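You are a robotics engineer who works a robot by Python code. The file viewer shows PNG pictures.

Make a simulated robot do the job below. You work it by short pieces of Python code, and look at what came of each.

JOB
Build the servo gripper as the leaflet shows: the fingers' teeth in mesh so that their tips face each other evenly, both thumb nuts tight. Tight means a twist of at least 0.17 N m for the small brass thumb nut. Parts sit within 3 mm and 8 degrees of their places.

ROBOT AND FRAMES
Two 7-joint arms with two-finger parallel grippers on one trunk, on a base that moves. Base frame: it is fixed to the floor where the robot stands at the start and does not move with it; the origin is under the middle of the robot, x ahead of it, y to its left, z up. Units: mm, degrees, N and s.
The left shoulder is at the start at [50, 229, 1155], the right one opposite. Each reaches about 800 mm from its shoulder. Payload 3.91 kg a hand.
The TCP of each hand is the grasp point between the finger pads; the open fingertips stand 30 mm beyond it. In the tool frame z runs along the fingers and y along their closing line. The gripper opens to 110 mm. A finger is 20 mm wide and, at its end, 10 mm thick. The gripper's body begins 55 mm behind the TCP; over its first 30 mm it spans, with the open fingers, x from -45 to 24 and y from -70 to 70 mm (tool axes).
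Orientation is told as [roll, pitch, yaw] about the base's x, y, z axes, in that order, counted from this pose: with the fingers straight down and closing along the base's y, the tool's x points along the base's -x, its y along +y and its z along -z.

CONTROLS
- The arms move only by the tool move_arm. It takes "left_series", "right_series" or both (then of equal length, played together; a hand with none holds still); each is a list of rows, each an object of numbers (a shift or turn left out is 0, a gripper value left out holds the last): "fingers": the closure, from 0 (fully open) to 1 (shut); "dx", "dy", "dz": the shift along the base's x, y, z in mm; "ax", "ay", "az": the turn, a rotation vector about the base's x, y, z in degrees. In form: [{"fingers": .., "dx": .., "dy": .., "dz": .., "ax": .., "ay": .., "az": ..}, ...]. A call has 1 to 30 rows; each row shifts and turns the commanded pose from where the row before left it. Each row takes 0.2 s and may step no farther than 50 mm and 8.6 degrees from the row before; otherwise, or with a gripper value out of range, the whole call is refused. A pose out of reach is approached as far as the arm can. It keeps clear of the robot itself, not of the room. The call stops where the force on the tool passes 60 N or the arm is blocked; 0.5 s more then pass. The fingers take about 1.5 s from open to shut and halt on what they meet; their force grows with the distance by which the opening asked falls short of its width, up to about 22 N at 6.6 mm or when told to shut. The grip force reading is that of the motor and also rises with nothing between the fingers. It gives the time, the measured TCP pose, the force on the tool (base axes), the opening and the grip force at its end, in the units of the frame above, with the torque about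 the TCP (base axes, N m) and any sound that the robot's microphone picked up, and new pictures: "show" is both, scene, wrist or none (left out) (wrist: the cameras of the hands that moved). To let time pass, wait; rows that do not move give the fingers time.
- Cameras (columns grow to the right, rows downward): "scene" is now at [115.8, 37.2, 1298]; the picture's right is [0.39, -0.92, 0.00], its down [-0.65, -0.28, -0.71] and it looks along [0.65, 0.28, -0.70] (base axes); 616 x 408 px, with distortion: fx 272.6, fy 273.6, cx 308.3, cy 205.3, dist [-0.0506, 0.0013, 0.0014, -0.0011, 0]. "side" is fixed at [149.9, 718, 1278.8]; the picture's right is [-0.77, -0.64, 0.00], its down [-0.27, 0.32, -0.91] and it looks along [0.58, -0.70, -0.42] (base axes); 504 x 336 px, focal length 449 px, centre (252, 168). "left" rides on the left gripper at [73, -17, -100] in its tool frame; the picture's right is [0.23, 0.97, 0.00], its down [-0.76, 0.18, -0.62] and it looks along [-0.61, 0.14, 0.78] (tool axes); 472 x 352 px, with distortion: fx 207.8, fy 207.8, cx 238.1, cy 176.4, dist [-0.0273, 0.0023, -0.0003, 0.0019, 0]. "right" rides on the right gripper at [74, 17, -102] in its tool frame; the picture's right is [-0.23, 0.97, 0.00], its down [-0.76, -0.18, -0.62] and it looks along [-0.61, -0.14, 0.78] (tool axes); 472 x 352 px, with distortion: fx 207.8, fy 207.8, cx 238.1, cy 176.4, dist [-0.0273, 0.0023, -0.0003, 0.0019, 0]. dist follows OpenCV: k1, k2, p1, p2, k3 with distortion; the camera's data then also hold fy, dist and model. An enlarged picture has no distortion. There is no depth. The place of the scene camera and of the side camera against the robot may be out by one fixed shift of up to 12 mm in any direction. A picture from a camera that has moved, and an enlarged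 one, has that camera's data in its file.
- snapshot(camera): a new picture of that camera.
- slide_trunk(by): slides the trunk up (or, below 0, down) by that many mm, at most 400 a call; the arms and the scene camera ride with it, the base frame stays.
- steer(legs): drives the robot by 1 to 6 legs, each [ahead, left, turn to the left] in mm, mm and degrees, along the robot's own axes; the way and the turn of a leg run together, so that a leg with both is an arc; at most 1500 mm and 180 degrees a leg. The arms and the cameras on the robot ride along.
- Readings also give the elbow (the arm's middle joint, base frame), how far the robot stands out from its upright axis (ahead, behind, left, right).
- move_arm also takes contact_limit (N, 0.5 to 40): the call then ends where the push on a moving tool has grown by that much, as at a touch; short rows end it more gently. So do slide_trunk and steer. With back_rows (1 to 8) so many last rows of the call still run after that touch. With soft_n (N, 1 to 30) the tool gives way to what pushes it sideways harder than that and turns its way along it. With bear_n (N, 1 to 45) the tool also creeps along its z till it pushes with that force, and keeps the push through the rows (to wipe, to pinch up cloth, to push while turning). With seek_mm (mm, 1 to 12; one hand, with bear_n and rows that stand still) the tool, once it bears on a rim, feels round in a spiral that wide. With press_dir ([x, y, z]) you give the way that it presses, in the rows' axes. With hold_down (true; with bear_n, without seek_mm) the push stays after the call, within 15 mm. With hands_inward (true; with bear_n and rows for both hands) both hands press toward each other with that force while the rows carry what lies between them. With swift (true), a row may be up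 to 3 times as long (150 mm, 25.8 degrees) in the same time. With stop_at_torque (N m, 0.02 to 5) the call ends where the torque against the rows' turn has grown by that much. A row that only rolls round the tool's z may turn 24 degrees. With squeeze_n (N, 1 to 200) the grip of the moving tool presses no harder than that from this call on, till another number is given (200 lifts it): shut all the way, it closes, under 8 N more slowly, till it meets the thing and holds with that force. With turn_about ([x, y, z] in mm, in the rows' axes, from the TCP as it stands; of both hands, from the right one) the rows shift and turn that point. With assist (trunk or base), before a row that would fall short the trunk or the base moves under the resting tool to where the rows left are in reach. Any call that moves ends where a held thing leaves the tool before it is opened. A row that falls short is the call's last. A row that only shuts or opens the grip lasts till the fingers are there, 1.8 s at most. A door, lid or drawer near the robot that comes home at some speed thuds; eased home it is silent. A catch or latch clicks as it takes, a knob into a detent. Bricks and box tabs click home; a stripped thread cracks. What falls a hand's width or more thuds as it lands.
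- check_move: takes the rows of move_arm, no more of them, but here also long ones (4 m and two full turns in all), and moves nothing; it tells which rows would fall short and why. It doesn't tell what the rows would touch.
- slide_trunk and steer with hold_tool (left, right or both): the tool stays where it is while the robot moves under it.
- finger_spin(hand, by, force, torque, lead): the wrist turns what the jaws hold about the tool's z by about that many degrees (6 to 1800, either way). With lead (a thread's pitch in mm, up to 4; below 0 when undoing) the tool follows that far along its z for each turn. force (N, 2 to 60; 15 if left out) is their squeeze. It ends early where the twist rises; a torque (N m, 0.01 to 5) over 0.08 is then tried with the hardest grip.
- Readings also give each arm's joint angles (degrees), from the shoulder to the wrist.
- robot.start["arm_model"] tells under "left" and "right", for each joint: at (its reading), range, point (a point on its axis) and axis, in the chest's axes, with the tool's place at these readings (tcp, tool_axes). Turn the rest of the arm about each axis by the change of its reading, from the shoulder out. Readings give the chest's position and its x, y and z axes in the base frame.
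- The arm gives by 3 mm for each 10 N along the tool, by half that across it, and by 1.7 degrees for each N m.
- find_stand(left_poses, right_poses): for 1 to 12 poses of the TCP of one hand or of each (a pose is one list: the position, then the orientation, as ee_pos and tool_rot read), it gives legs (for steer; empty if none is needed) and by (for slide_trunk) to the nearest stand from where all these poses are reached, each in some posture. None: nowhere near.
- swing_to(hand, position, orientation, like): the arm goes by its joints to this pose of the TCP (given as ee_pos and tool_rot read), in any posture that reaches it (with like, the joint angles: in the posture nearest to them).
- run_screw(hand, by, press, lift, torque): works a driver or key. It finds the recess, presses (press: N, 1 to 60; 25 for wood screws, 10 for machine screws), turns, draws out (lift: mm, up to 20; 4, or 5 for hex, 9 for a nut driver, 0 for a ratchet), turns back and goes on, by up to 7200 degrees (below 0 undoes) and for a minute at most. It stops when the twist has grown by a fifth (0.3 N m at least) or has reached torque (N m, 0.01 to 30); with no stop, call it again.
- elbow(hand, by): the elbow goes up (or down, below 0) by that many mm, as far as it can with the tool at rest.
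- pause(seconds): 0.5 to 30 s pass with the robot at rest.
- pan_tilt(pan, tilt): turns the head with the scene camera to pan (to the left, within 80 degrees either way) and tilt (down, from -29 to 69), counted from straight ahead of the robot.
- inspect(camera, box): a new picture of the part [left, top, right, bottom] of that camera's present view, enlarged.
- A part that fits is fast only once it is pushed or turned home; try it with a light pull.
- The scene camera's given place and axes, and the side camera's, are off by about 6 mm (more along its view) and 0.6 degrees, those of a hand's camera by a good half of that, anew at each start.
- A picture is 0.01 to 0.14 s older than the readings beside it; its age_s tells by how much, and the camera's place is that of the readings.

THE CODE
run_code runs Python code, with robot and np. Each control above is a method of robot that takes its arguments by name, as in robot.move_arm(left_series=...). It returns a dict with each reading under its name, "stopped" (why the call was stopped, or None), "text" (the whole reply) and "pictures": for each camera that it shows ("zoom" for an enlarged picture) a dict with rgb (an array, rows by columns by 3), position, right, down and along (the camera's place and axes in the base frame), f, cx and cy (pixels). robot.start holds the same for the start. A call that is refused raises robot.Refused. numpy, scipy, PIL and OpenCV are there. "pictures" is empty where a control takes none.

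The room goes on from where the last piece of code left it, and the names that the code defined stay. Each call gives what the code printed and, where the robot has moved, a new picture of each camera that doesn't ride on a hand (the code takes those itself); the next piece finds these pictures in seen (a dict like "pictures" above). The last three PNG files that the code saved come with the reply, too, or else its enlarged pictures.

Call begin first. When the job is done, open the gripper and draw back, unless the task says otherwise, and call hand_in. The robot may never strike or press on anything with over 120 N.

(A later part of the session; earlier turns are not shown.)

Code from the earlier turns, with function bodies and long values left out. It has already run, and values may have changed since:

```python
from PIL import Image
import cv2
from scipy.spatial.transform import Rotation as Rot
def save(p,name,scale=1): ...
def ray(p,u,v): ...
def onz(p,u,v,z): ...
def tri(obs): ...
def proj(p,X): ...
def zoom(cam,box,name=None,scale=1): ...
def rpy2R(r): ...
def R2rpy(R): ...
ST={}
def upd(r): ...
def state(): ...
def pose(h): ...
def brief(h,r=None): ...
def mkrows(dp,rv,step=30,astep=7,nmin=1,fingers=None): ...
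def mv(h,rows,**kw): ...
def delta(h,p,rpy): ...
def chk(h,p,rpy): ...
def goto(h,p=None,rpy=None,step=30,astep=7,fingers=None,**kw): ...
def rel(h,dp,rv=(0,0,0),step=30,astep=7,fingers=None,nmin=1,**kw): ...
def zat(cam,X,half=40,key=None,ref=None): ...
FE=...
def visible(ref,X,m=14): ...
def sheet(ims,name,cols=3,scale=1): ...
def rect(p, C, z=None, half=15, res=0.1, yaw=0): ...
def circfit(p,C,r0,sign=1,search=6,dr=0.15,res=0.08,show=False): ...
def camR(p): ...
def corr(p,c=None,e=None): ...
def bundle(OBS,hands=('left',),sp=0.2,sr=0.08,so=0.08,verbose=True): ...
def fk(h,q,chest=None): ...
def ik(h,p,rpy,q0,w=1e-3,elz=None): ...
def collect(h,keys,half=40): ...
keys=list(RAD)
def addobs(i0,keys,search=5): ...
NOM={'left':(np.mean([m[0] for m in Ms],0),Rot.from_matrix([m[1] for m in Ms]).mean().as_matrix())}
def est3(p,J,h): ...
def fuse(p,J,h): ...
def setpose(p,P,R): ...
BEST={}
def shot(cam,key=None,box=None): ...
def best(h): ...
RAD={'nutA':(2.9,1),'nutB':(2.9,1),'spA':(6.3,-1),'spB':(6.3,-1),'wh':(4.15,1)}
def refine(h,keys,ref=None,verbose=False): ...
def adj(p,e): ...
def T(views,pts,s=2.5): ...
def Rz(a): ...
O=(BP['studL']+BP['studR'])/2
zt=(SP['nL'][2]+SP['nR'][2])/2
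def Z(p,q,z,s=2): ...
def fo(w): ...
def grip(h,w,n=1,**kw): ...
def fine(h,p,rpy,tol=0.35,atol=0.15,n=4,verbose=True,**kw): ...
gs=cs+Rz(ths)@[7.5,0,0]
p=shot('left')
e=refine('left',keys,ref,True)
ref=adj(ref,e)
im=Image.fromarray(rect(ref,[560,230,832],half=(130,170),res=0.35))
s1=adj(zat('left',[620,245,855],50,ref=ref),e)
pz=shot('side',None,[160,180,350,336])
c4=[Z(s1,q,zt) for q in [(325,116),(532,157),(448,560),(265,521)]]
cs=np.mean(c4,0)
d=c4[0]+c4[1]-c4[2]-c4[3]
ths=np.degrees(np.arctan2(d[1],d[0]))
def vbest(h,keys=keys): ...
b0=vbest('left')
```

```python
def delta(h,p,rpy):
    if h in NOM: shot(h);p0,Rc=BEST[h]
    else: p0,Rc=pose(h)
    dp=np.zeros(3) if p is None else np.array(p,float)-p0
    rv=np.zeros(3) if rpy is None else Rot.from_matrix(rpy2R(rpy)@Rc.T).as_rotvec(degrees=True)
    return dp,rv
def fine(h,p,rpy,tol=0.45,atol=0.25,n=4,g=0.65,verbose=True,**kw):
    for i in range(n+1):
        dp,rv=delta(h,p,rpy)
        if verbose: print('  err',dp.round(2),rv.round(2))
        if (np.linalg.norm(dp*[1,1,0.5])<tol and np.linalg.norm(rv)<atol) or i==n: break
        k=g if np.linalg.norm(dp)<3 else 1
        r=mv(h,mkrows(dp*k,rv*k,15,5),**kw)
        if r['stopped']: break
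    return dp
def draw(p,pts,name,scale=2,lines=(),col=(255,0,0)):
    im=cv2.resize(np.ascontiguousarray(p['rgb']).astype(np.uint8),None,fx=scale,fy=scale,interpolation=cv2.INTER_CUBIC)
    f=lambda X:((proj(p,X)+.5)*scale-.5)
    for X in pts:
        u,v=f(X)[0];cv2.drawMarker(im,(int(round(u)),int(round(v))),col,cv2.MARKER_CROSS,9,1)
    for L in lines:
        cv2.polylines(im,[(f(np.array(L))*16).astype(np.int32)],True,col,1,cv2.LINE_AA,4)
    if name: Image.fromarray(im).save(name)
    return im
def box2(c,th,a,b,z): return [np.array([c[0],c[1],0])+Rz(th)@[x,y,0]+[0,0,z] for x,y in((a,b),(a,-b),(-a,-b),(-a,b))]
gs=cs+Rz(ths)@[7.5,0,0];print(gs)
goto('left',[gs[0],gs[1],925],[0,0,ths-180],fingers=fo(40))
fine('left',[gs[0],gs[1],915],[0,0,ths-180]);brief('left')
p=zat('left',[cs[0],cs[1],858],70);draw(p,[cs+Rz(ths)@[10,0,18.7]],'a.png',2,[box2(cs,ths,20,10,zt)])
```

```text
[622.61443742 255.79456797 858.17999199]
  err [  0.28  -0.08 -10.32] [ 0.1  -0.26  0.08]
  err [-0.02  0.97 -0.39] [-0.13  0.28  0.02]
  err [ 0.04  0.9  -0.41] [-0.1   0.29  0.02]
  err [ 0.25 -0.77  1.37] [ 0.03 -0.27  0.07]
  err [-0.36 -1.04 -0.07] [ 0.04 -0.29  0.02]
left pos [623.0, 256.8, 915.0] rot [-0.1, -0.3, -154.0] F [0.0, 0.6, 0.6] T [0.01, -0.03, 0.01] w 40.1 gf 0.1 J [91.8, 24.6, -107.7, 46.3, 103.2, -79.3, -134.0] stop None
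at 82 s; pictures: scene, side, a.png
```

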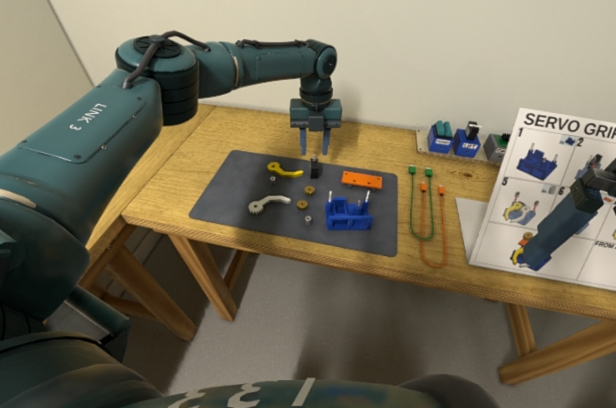

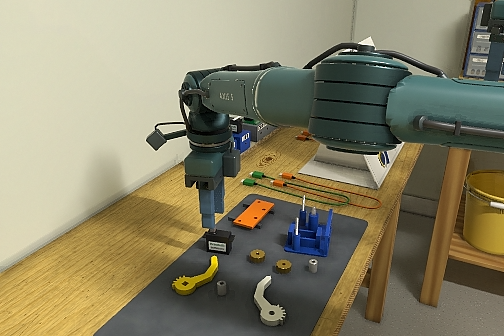

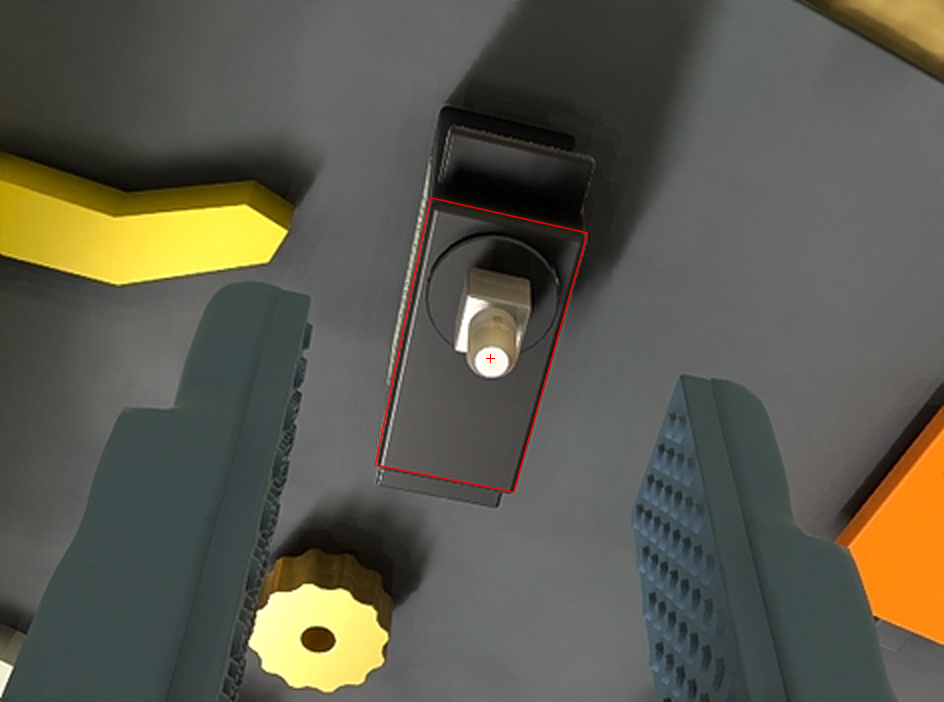

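```python
def settle(h,p,rpy,up=10,tol=0.35,n=4,verbose=True,dz_only=False):
    # always finish with the same downward stroke
    for i in range(n):
        dp,rv=delta(h,p,rpy)
        if verbose: print('  err',dp.round(2),rv.round(2))
        if i>0 and np.linalg.norm(dp*[1,1,0.4])<tol and np.linalg.norm(rv)<0.3: return dp
        a=dp+[0,0,up]
        if a[2]<0: rows=mkrows(a,rv,20,5)
        else: rows=mkrows(a,rv,20,5)
        rows+=[dict(dz=-up/2),dict(dz=-up/2)]
        r=mv(h,rows)
        if r['stopped']: break
    dp,rv=delta(h,p,rpy)
    if verbose: print('  err',dp.round(2),rv.round(2))
    return dp
settle('left',[gs[0],gs[1],912],[0,0,ths-180],tol=0.1,n=6)
```

```text
err [-0.36 -1.04 -3.07] [ 0.04 -0.29  0.02]
  err [-0.63  0.72  0.38] [-0.1   0.24 -0.46]
  err [ 0.23  0.64 -0.28] [-0.12  0.14  0.03]
  err [ 0.51 -0.7   0.43] [ 0.58 -0.07  0.06]
  err [ 0.04  0.64 -0.9 ] [-0.38 -0.04  0.11]
  err [-0.24 -0.47 -0.13] [0.08 0.24 0.08]
  err [ 0.18 -0.22 -0.54] [ 0.36 -0.25  0.06]
at 88 s; pictures: scene, side
```

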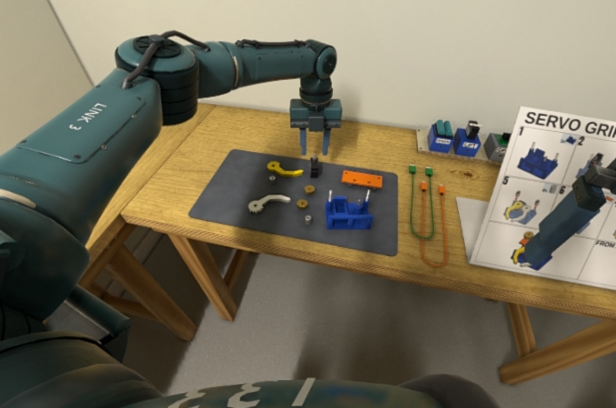

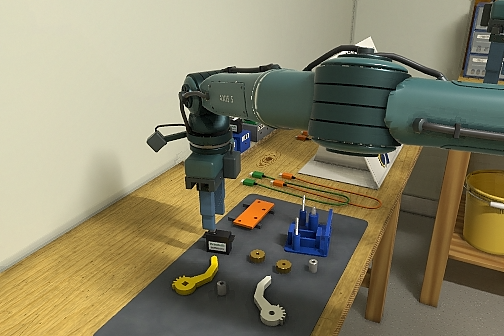

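```python
FE['stip']=cs+Rz(ths)@[10,0,18.7];RAD['stip']=(1.7,-1)
kk=['stip','nutB','spB']
b0=vbest('left',kk);print(b0.round(2))
for nm,rows in [('fast',[dict(dz=10),dict(dz=-5),dict(dz=-5)])]*3+[('slow',[dict(dz=6)]+[dict(dz=-1)]*6)]*4+[('vslow',[dict(dz=4)]+[dict(dz=-0.4)]*10+[{}]*3)]*3:
    mv('left',rows);b=vbest('left',kk);print(nm,(b-b0).round(2),ST['left_joint angles'])
Image.new('RGB',(8,8)).save('a.png')
```

```text
[ 622.73  256.5   912.04    0.2    -0.4  -154.11]
fast [-0.15  0.19  0.33 -0.06 -0.02  0.01] [91.7, 24.9, -107.5, 46.8, 103.2, -79.1, -133.8]
fast [ 0.19 -0.59 -0.28 -0.03  0.01  0.01] [91.5, 24.8, -107.0, 46.7, 102.8, -79.3, -133.7]
fast [ 0.05  0.04  1.06 -0.06 -0.04 -0.02] [91.3, 24.9, -106.5, 46.7, 102.4, -79.5, -133.8]
slow [ 0.02  0.04  0.12 -0.03  0.02  0.01] [91.2, 24.9, -106.3, 46.7, 102.1, -79.5, -133.7]
slow [-0.03  0.26 -0.02 -0.02  0.05  0.03] [91.2, 24.8, -107.3, 46.5, 102.9, -78.8, -133.9]
slow [ 0.1   0.06 -0.49 -0.    0.06  0.06] [91.1, 24.7, -107.0, 46.4, 102.7, -78.9, -133.8]
slow [ 0.04 -0.38  0.05 -0.05  0.04  0.  ] [91.0, 24.7, -106.8, 46.5, 102.5, -79.0, -133.8]
vslow [-0.17 -0.01 -0.01 -0.06  0.06  0.02] [91.0, 24.9, -106.6, 46.6, 102.3, -79.1, -133.7]
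vslow [-0.19  0.06  0.01 -0.02  0.05  0.01] [90.9, 24.9, -106.4, 46.6, 102.2, -79.1, -133.7]
vslow [-0.17  0.05  0.05 -0.06  0.07  0.02] [90.9, 24.9, -106.3, 46.6, 102.0, -79.2, -133.7]
at 106 s; pictures: scene, side, a.png
```

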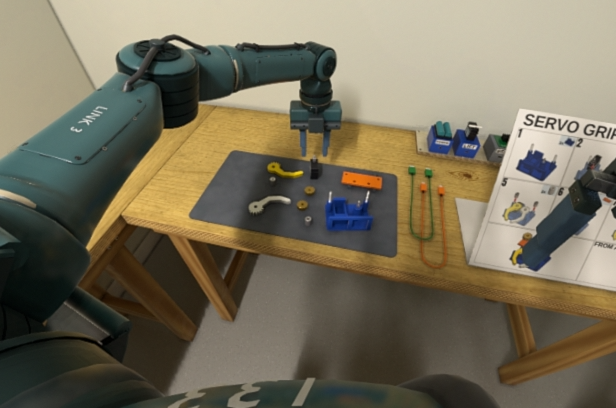

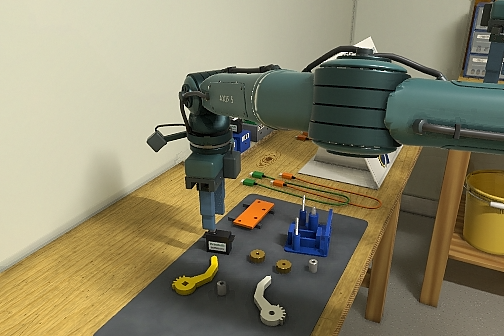

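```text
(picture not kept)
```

```python
def slowdown(d,step=0.4): 
    n=int(np.ceil(d/step));return [dict(dz=-d/n)]*n
def nudge(h,dp,rv=(0,0,0),up=4,**kw):
    return mv(h,mkrows(np.array(dp,float)+[0,0,up],np.array(rv,float),15,5)+slowdown(up)+[{}]*3,**kw)
def settle(h,p,rpy,up=4,tol=0.3,n=3,atol=0.6,verbose=True,meas=None):
    for i in range(n+1):
        if meas is None: dp,rv=delta(h,p,rpy)
        else:
            b=meas();dp=np.array(p)-b[:3];rv=Rot.from_matrix(rpy2R(rpy)@rpy2R(b[3:]).T).as_rotvec(degrees=True)
        if verbose: print('  err',dp.round(2),rv.round(2))
        if i==n or (i>0 and np.linalg.norm(dp*[1,1,0.4])<tol and np.linalg.norm(rv)<atol): return dp
        if np.linalg.norm(rv)<atol: rv=rv*0
        r=nudge(h,dp*(1 if i==0 else 0.85),rv,up)
        if r['stopped']: return dp
def noimg(): Image.new('RGB',(8,8)).save('z.png')
r=rel('left',[0,0,-32],step=5,contact_limit=6);brief('left')
settle('left',[gs[0],gs[1],876],[0,0,ths-180],meas=lambda:vbest('left',kk));brief('left')
p=zat('left',[cs[0],cs[1],858],80);draw(p,[cs+Rz(ths)@[10,0,18.7]],'a.png',2,[box2(cs,ths,20,10,zt)])
pz=shot('side',None,[180,190,270,260]);save(pz,'b.png',1.5)
```

```text
left pos [622.3, 256.3, 879.1] rot [0.2, -0.3, -154.1] F [0.5, -0.3, 0.3] T [0.02, -0.03, 0.0] w 40.1 gf 0.0 J [87.2, 23.7, -105.8, 44.2, 100.8, -76.5, -134.7] stop None
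  err [-0.26 -0.65 -3.72] [ 0.3  -0.27  0.02]
  err [ 0.06 -0.02  0.12] [ 0.26 -0.24  0.05]
left pos [621.8, 254.8, 876.2] rot [0.2, -0.3, -154.2] F [0.4, 0.7, -0.7] T [0.02, -0.01, 0.0] w 40.1 gf 0.1 J [86.8, 23.6, -105.7, 44.0, 100.7, -76.3, -134.7] stop None
at 111 s; pictures: scene, side, a.png, b.png
```

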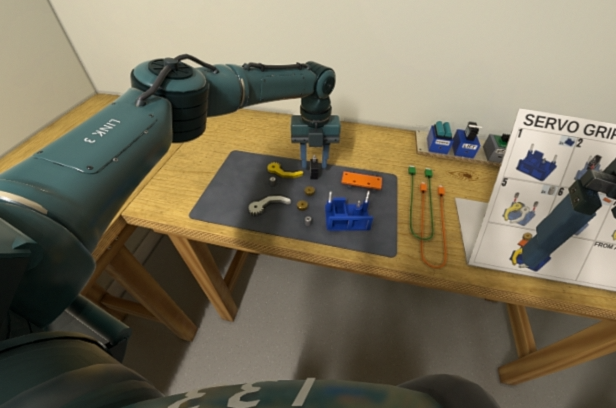

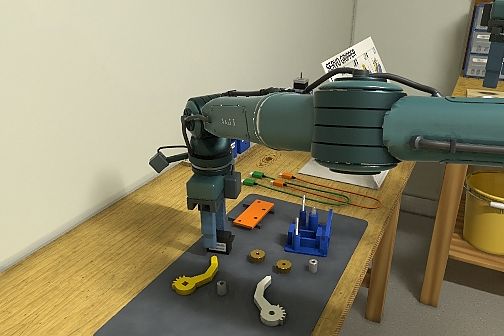

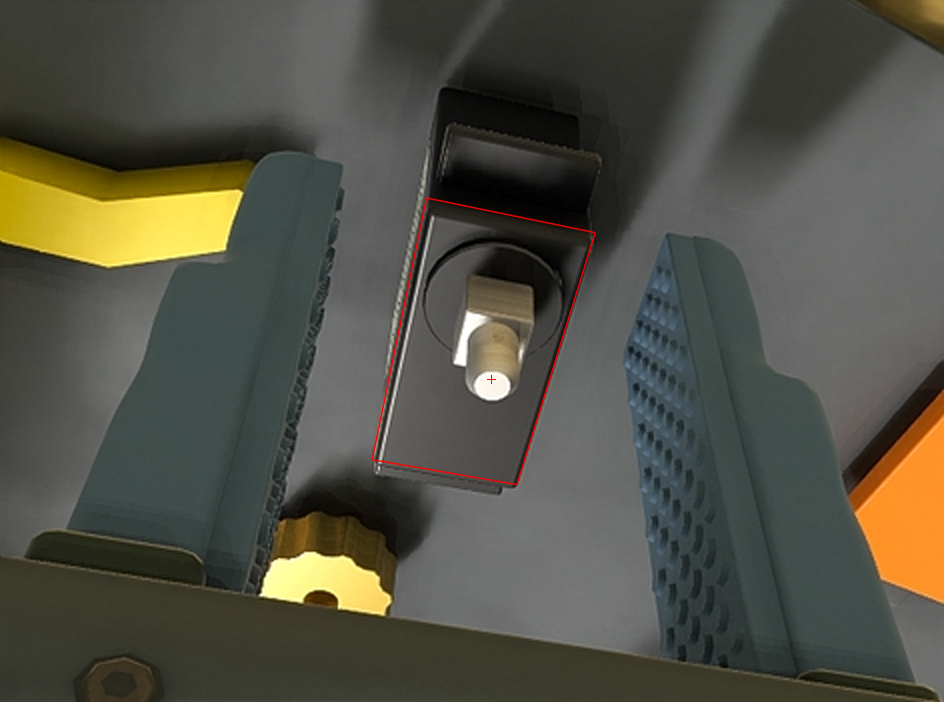

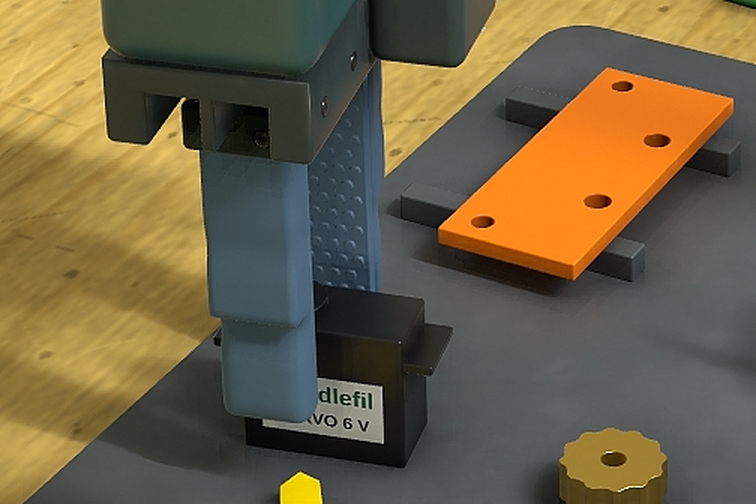

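```python
mv('left',[dict(fingers=fo(w)) for w in (34,28,24,21,18)]+[dict(fingers=1.0)]+[{}]*3,squeeze_n=200);brief('left')
g0=zat('left',[cs[0],cs[1],852],50)
rel('left',[0,0,12],step=3);rel('left',[0,0,70],step=15);state();brief('left')
g1=zat('left',BEST['left'][0]*0+pose('left')[0]+[-6,-3,-22],50)
sheet([draw(g0,[],None,1.5),draw(g1,[],None,1.5)],'a.png',2)
save(g1,'b.png',2)
```

```text
left pos [621.8, 254.9, 876.3] rot [0.2, -0.3, -154.1] F [-0.7, -0.6, 0.0] T [0.0, 0.03, 0.0] w 19.0 gf 21.8 J [86.8, 23.6, -105.6, 44.0, 100.6, -76.3, -134.7] stop None
left pos [622.4, 255.5, 957.4] rot [0.2, -0.3, -154.1] F [0.2, 0.1, -0.4] T [0.0, 0.0, 0.02] w 19.0 gf 22.1 J [94.1, 25.7, -103.6, 48.0, 101.1, -83.9, -132.9] stop None
at 117 s; pictures: scene, side, a.png, b.png
```

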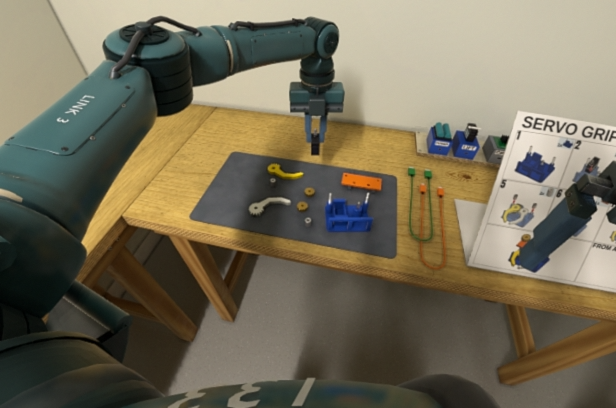

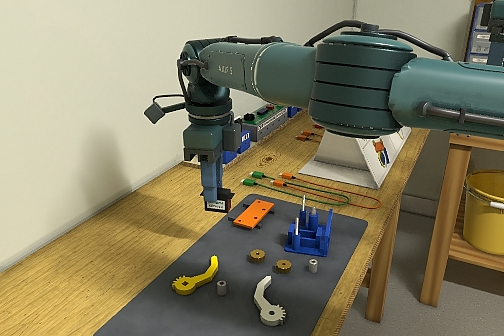

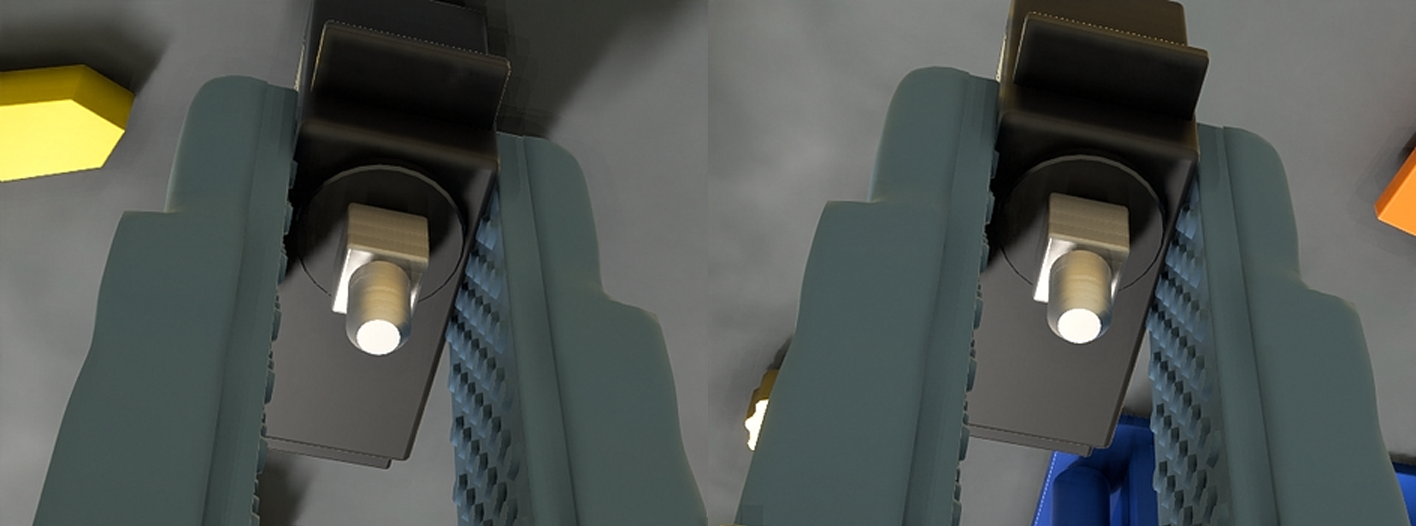

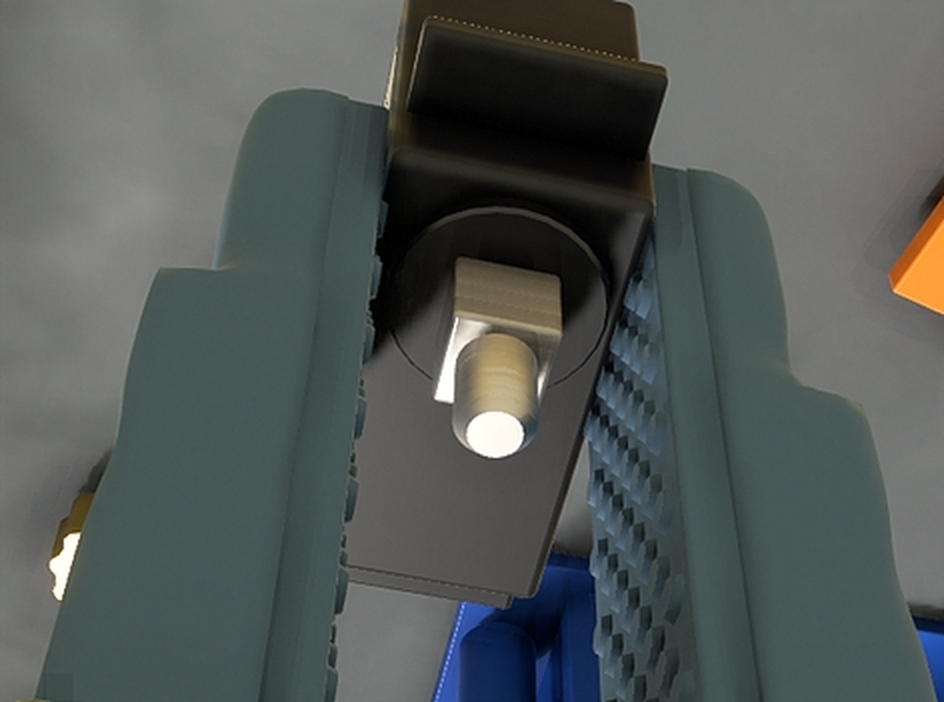

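```python
def intool(p,u,v,zt_):
    o,d=ray(p,u,v);o=p['tR'].T@(o-p['tp']);d=p['tR'].T@d;return o+d*(zt_-o[2])/d[2]
def IT(p,q,z,s=2): return intool(p,(q[0]+.5)/s-.5,(q[1]+.5)/s-.5,z)
for z0 in (-0.9,-0.3):
    print('tip',IT(g1,(495.5,434),z0).round(2),'rearR',IT(g1,(538,598),z0+18.7).round(2),'frontR',IT(g1,(656,205),z0+18.7).round(2),'ears',IT(g1,(424,22),z0+24.9).round(2),IT(g1,(669,72),z0+24.9).round(2))
BO=np.array([O[0],O[1],0]);BT=26.05
def B(u,v,z=0): return BO+Rz(BT)@[u,v,0]+[0,0,z]
tgt=B(-12-7.5,18,0)
print(chk('left',[tgt[0],tgt[1],960],[0,0,-65]))
goto('left',[570,200,960],[0,0,-65]);goto('left',[tgt[0],tgt[1],955],[0,0,BT]);state();brief('left')
def basepts(): return [B(0,41,888.6),B(0,-41,888.6),B(-22.1,-18,880.6)]
def baselines():
    return [[B(-53.9,-45.8,864.3),B(-48.3,-45.8,864.3),B(-48.3,45.8,864.3),B(-53.9,45.8,864.3)],
            [B(-39.7,4,853),B(-32.7,4,853),B(-32.7,32,853),B(-39.7,32,853)],[B(8.7,4,853),B(15.7,4,853),B(15.7,32,853),B(8.7,32,853)]]
p=zat('left',B(-20,5,865),85);draw(p,basepts(),'a.png',2.5,baselines())
```

```text
tip [ 2.38  0.23 -0.9 ] rearR [-27.24  10.44  17.8 ] frontR [12.15 10.03 17.8 ] ears [19.58 -9.18 24.  ] [19.84  9.25 24.  ]
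tip [ 1.95  0.32 -0.3 ] rearR [-27.75  10.57  18.4 ] frontR [11.84 10.16 18.4 ] ears [19.31 -9.15 24.6 ] [19.57  9.36 24.6 ]
every row is in reach
left pos [505.1, 139.6, 954.7] rot [-0.1, 0.0, 25.8] F [0.9, 0.0, -0.6] T [-0.02, 0.01, -0.05] w 19.0 gf 22.1 J [105.0, 29.2, -114.2, 88.6, 104.0, -73.9, 80.3] stop None
at 123 s; pictures: scene, side, a.png
```

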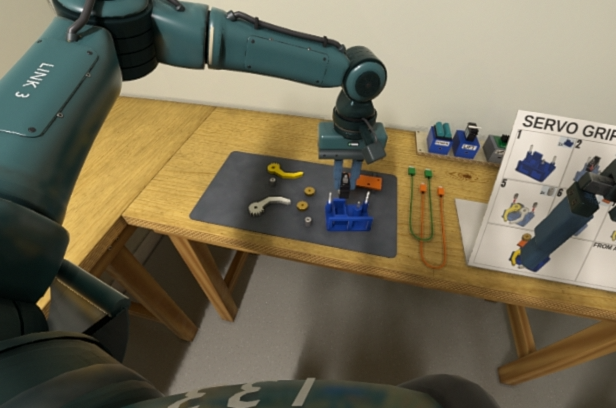

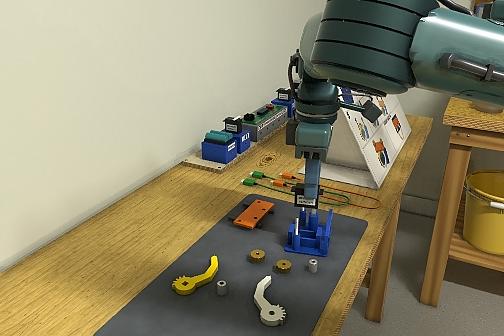

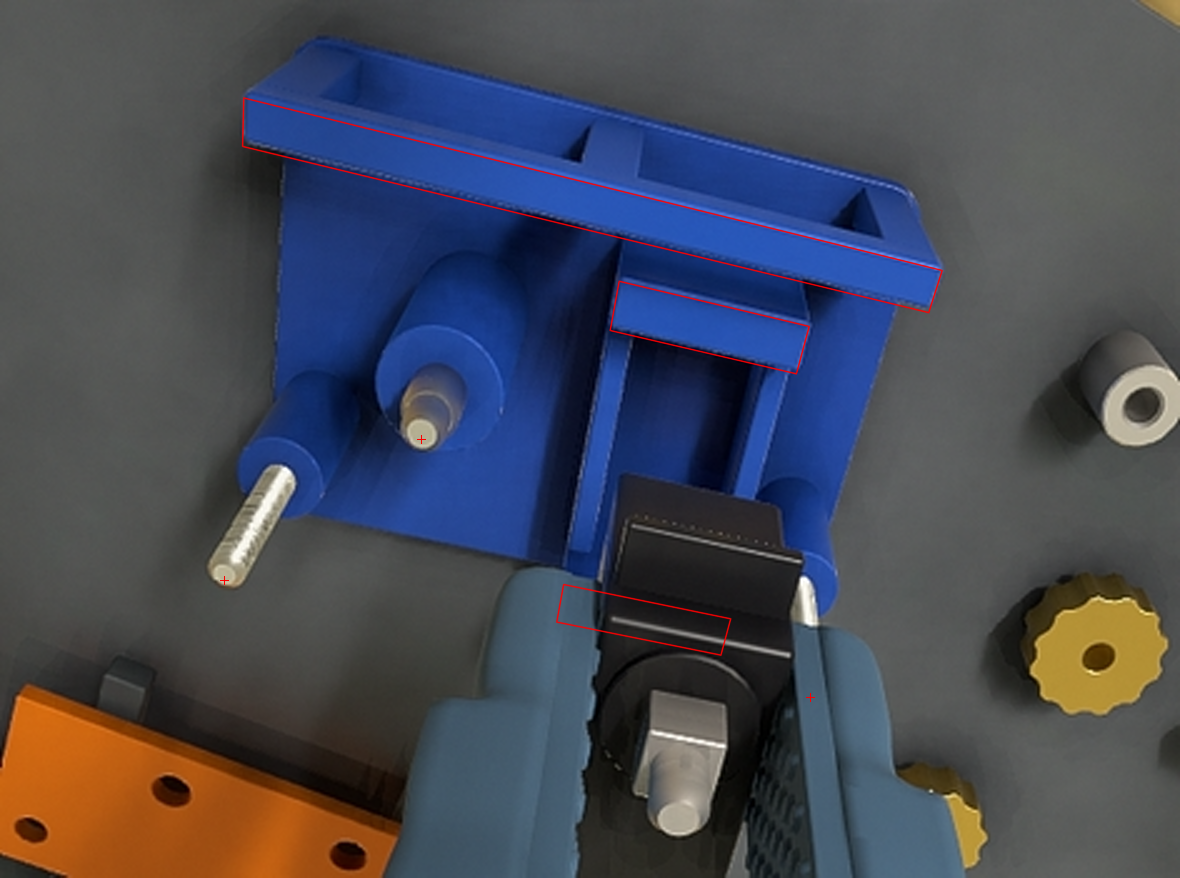

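```python
def setbase():
    FE['studL'],FE['studR'],FE['pin']=basepts()
setbase();RAD.update(studL=(1.45,0),studR=(1.45,0),pin=(1.75,0))
ims=[]
for k in ['pin','studR']:
    z=zat('left',FE[k],40);X,r,sc,im=circfit(z,FE[k],*RAD[k],search=1.5,dr=0.15,res=0.04);print(k,(X-FE[k]).round(2),r,sc);ims.append(im)
kk=['pin','studR','spA','nutA']
tgt=B(-19.6,17.75)
rel('left',[0,0,-40],step=6,contact_limit=5)
settle('left',[tgt[0],tgt[1],908],[0,0.2,BT],meas=lambda:vbest('left',kk));brief('left')
ref=shot('left');e=refine('left',kk,ref,True)
p=adj(zat('left',B(-25,8,860),70),e);draw(p,basepts(),'a.png',2.5,baselines());sheet(ims,'b.png')
pz=shot('side',None,[270,180,350,260]);save(pz,'c.png',1.8)
```

```text
pin [-0.6  -0.23  0.  ] 1.960510435886644 1.1678901712237881
studR [-0.78 -0.3   0.  ] 1.4934702958461117 0.9525286163899491
  err [-0.08  0.25 -7.43] [-0.    0.25  0.39]
  err [-0.4  -0.19  0.24] [-0.06  0.2   0.36]
  err [ 0.02 -0.    0.43] [-0.02  0.2   0.37]
left pos [506.3, 139.8, 907.8] rot [-0.1, 0.0, 25.8] F [-0.2, -0.4, -0.7] T [0.01, 0.01, 0.01] w 19.0 gf 21.9 J [100.4, 28.2, -116.4, 87.6, 100.8, -69.1, 80.9] stop None
refine ['pin', 'studR', 'spA', 'nutA'] [ 0.08 -0.07  0.12  0.05 -0.   -0.04]
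at 131 s; pictures: scene, side, a.png, b.png, c.png
```

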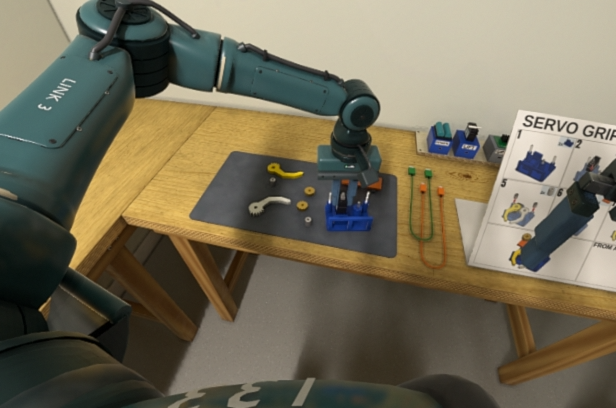

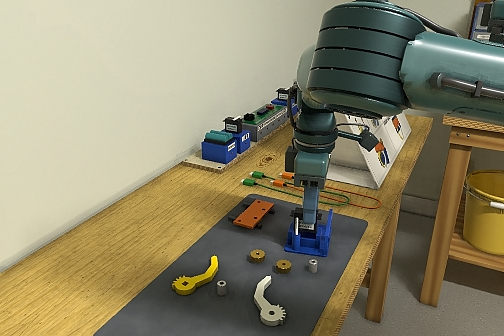

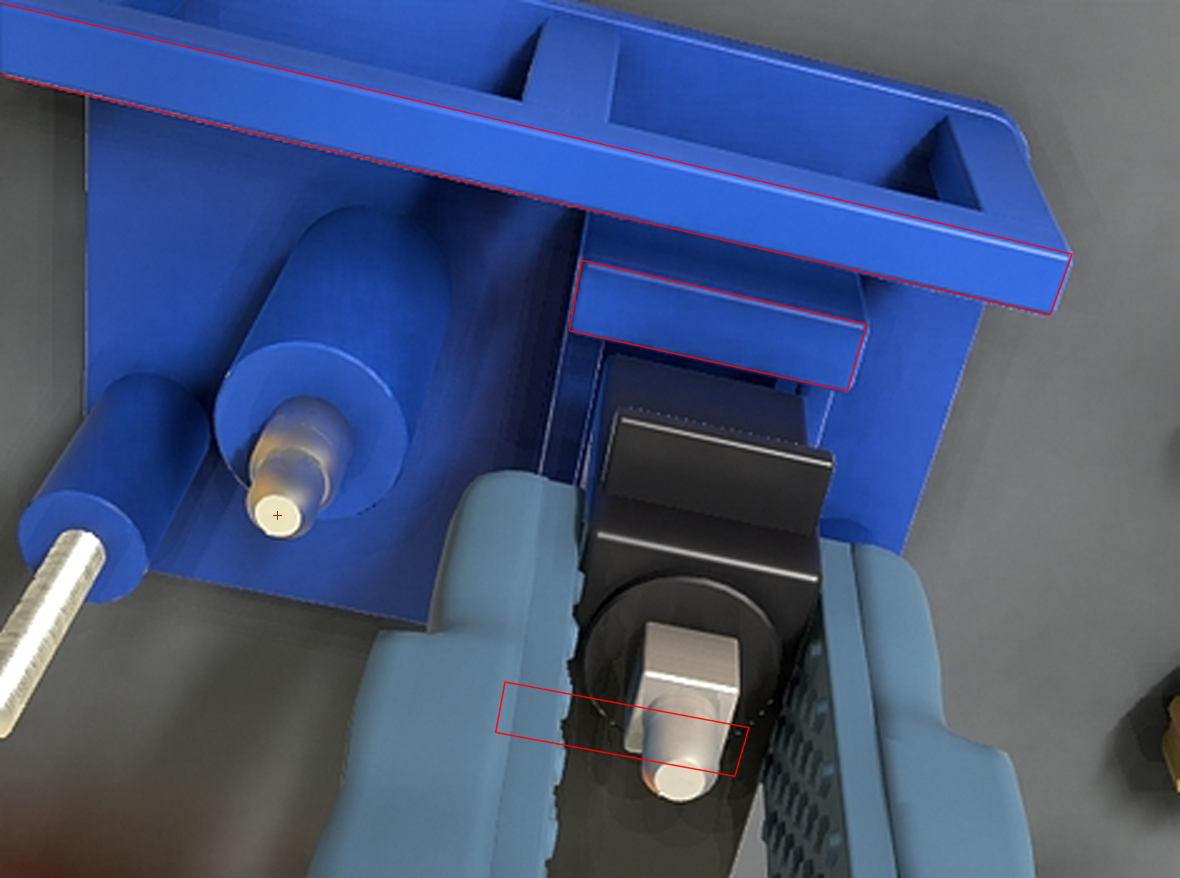

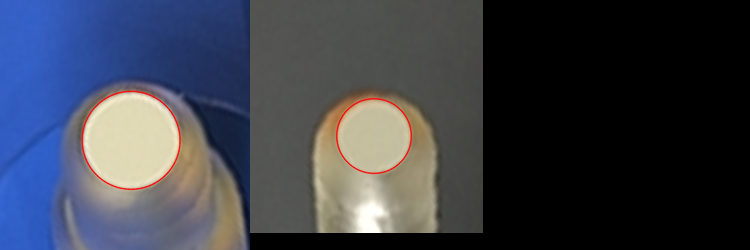

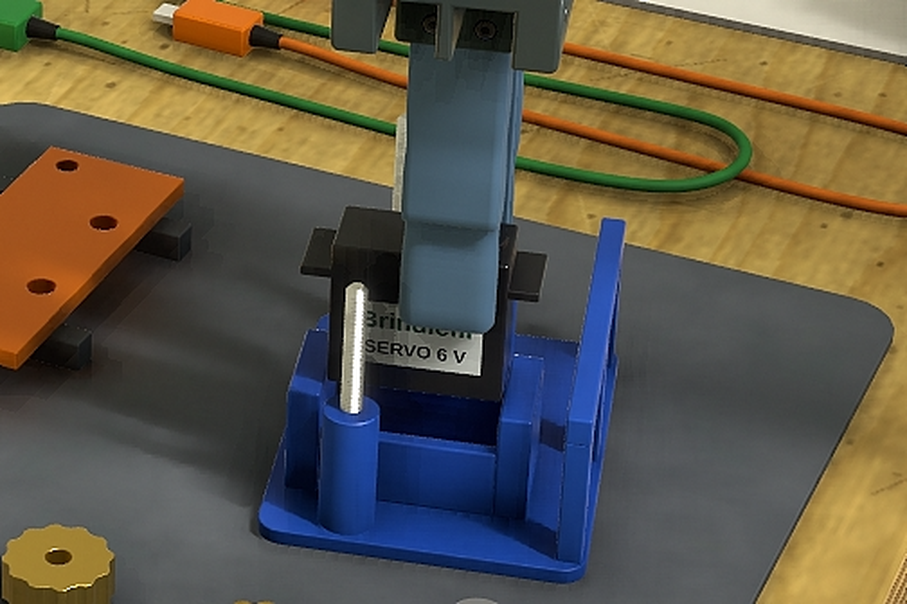

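```python
def down(h,d,step=0.5,lim=4):
    rows=slowdown(d,step)
    for i in range(0,len(rows),30):
        r=upd(robot.move_arm(**{h+'_series':rows[i:i+30]},contact_limit=lim))
        print('  z',r[h+'_ee_pos'],'F',r[h+'_contact_force'],r['stopped'],[l for l in r['text'].split('\n') if 'sound' in l or 'hear' in l])
        if r['stopped']: break
    return r
r=down('left',15)
if not r['stopped']: r=down('left',15)
state();print(ST['left_mean force'],best('left'))
ref=shot('left');p=zat('left',B(-25,8,860),80);draw(p,basepts()+[B(-22,18,880.9)],'a.png',2.5,baselines())
pz=shot('side',None,[270,190,350,270]);save(pz,'c.png',1.8)
```

```text
z [506.9, 140.0, 892.2] F [-1.4, 0.2, 0.2] None []
  z [505.6, 139.7, 879.3] F [0.0, 0.7, 1.1] stopped in row 30 (left hand): the force on the tool changed by as much as was asked; the commanded pose now lies on the row's line, as far along as the tool got []
[-0.14, -0.08, 0.27] (array([506.21, 139.36, 879.04]), array([-0.15, -0.03, 25.75]))
at 144 s; pictures: scene, side, a.png, c.png
```

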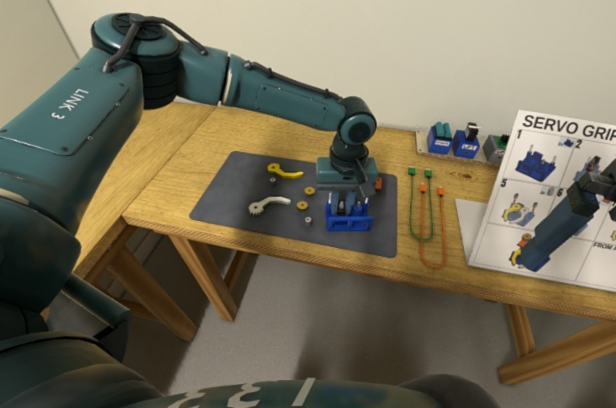

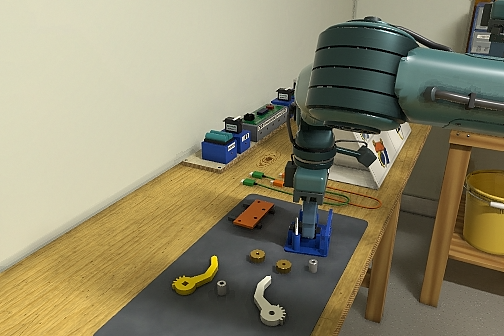

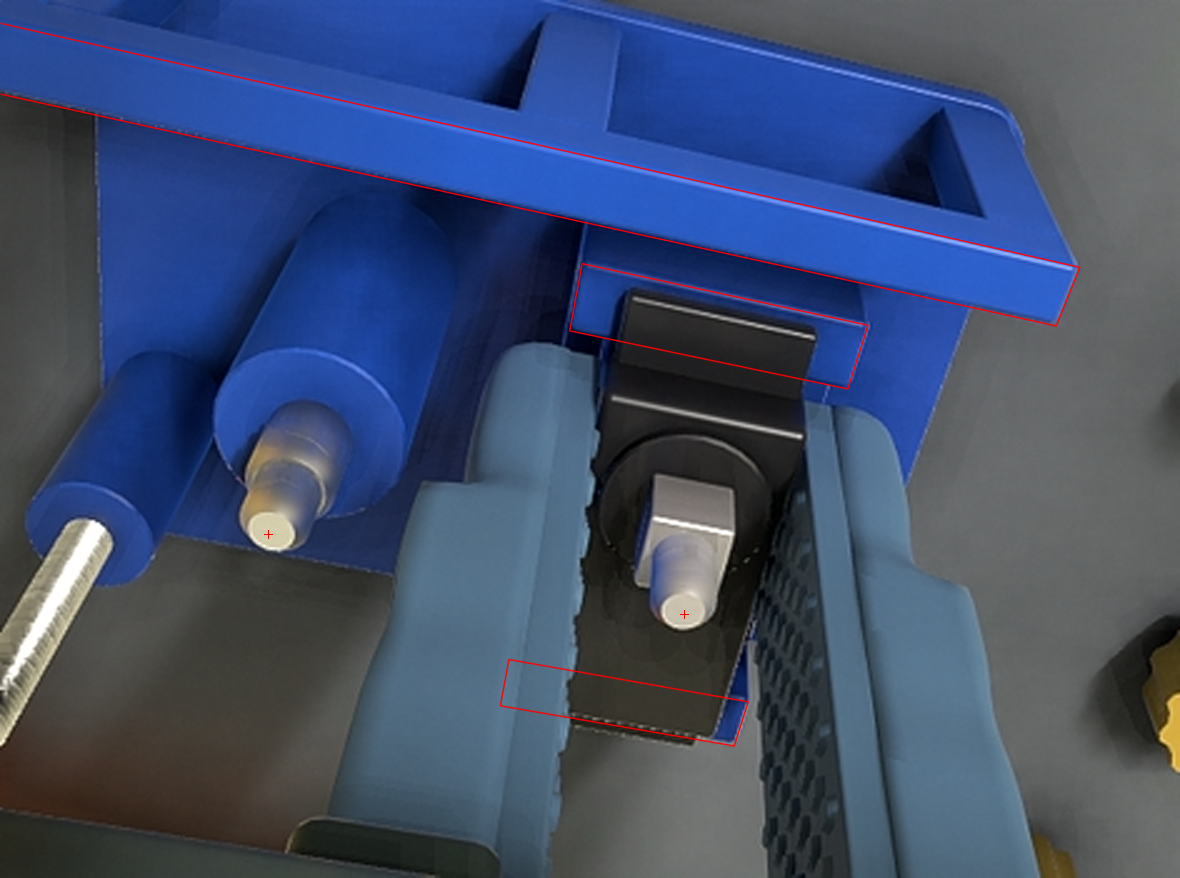

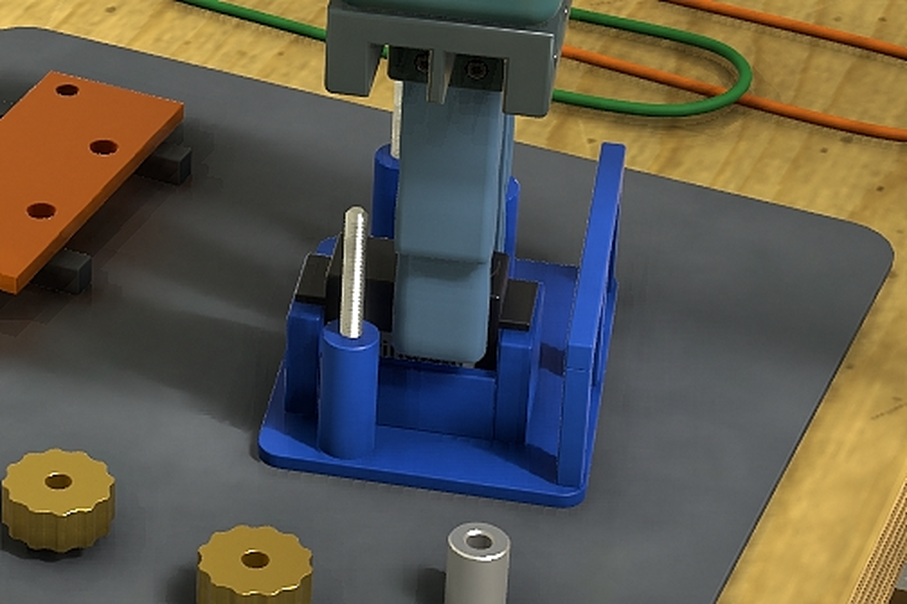

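```python
r=mv('left',[{}]*6,bear_n=8);brief('left');print(r['text'].split('\n')[0][:200])
mv('left',[dict(dz=0.6)]*3+[{}]*2);brief('left')
grip('left',26);mv('left',[{}]*2);brief('left')
rel('left',[0,0,40],step=4,contact_limit=4);rel('left',[0,0,30],step=15);brief('left')
goto('left',[525,135,950],[0,0,BT],fingers=0)
ref=shot('left');e=refine('left',['spA','nutA','nutB','wh'],ref,True)
p=adj(zat('left',B(-20,5,865),70),e);draw(p,basepts()+[B(-22,18,880.6)],'a.png',2.5,baselines());S_a=p
```

```text
left pos [505.7, 139.5, 879.1] rot [-0.2, -0.4, 25.9] F [-0.4, 1.0, 7.4] T [0.08, -0.05, 0.02] w 19.0 gf 22.7 J [97.1, 27.5, -117.0, 86.2, 98.3, -66.8, 81.3] stop None
clock: 145.8
left pos [505.8, 139.5, 879.1] rot [-0.2, -0.3, 25.9] F [0.2, 0.6, 5.1] T [0.1, -0.04, 0.0] w 19.0 gf 22.5 J [97.1, 27.5, -117.0, 86.2, 98.3, -66.9, 81.3] stop None
left pos [505.8, 139.6, 879.3] rot [-0.1, 0.1, 25.7] F [0.0, 0.1, -0.2] T [-0.02, 0.02, 0.02] w 26.0 gf 0.1 J [97.1, 27.6, -116.9, 86.2, 98.5, -67.0, 81.1] stop None
left pos [505.8, 138.8, 948.5] rot [-0.1, 0.0, 25.7] F [0.1, -0.7, 0.4] T [-0.01, -0.01, -0.03] w 26.0 gf 0.1 J [104.0, 29.4, -113.7, 88.5, 103.1, -73.8, 80.5] stop None
refine ['spA', 'nutA', 'nutB', 'wh'] [ 0.17 -0.01  1.13  0.01 -0.    0.01]
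at 153 s; pictures: scene, side, a.png
```

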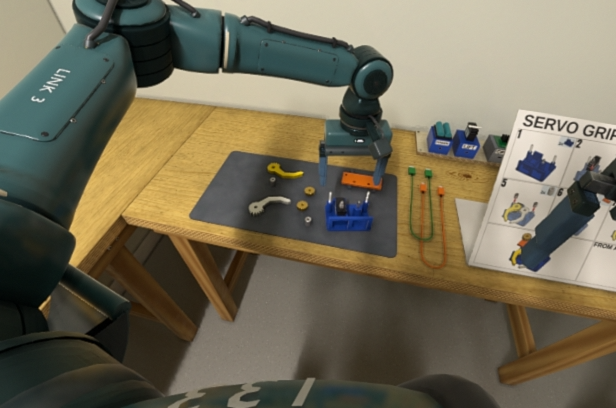

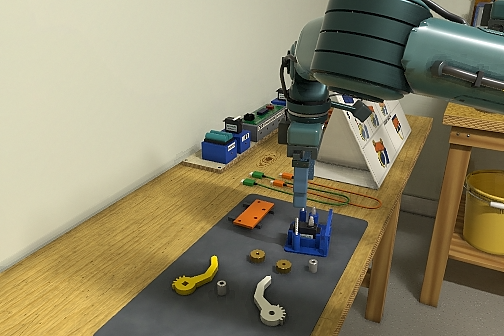

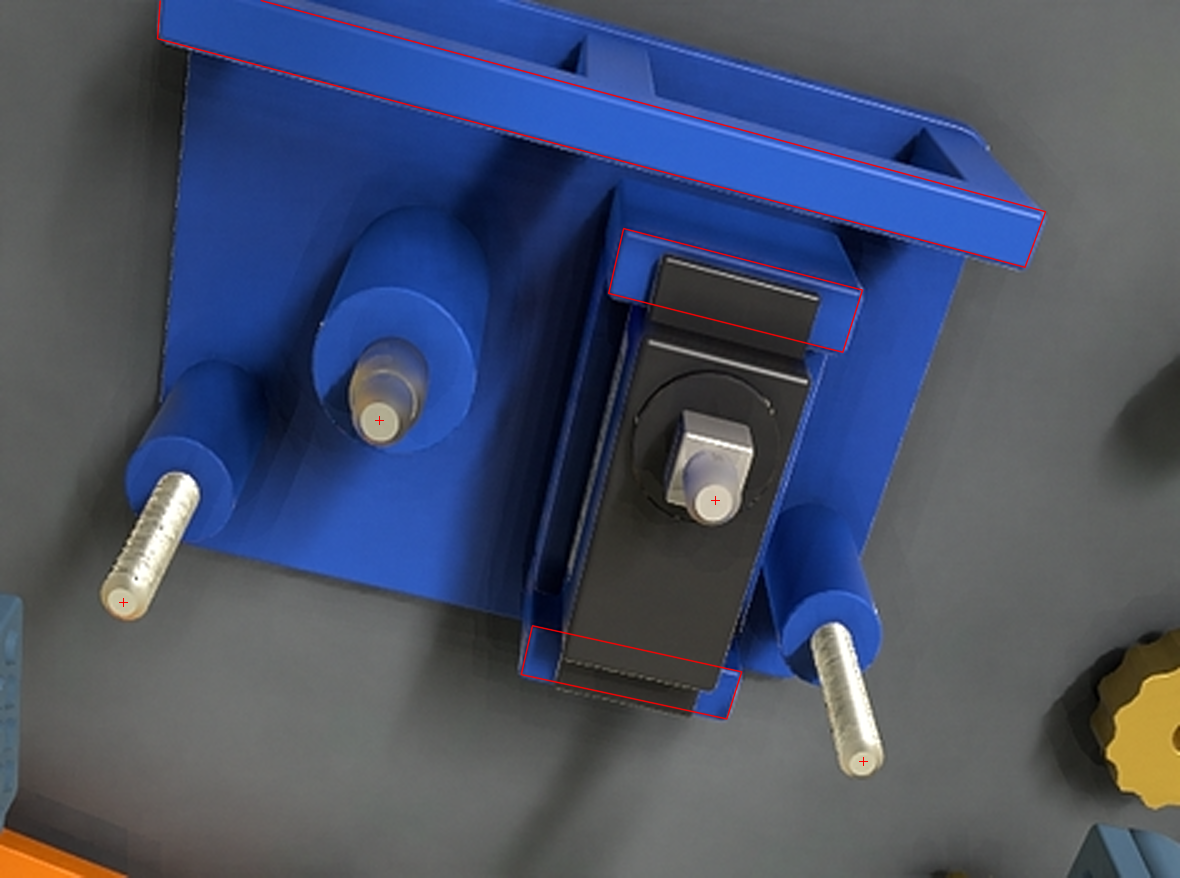

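```python
print(ST['chest position'],ST['trunk travel left (down, up)'])
print([ (a-p['tp']).round(2) for a,b in est3(shot('left') if 0 else dict(robot.snapshot(camera='left')['pictures']['left'],tp=pose('left')[0],tR=pose('left')[1]),ST['left_joint angles'],'left')])
sq=[Z(S_a,q,873.2,2.5) for q in [(681,443),(753,460),(667,502)]];d=sq[1]-sq[0];print(np.degrees(np.arctan2(d[1],d[0]))-90,np.linalg.norm(d))
goto('left',[600,320,935],[0,0,0]);state()
ref=shot('left');e=refine('left',keys,ref,True);Y1=adj(zat('left',[590,322,832],75),e)
def grid(p,C,half,res,name,yaw=0,stepmm=10,pts=()):
    im=rect(p,C,half=half,res=res,yaw=yaw).copy();Image.fromarray(im).save(name);return im
YC=np.array([592,322,832.]);grid(Y1,YC,(30,55),0.1,'a.png')
goto('left',[490,295,935],[0,0,0]);state()
ref=shot('left');e=refine('left',keys,ref,True);W1=adj(zat('left',[470,292,832],85),e)
WC=np.array([468,292,832.]);grid(W1,WC,(45,55),0.1,'b.png')
```

```text
[0.6, -0.3, 1157.8] [-378.0, 125.0]
[array([0.37, 0.08, 0.18]), array([-0.22, -0.16, -1.67]), array([-0.41,  0.1 , -2.61])]
26.239854174424494 8.119015072576513
refine ['spB'] [-0.23 -0.23 -0.05 -0.01  0.01  0.  ]
refine ['nutA', 'nutB', 'spA', 'spB', 'wh'] [ 0.   -0.44  0.67 -0.01 -0.01  0.01]
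at 157 s; pictures: scene, side, a.png, b.png
```

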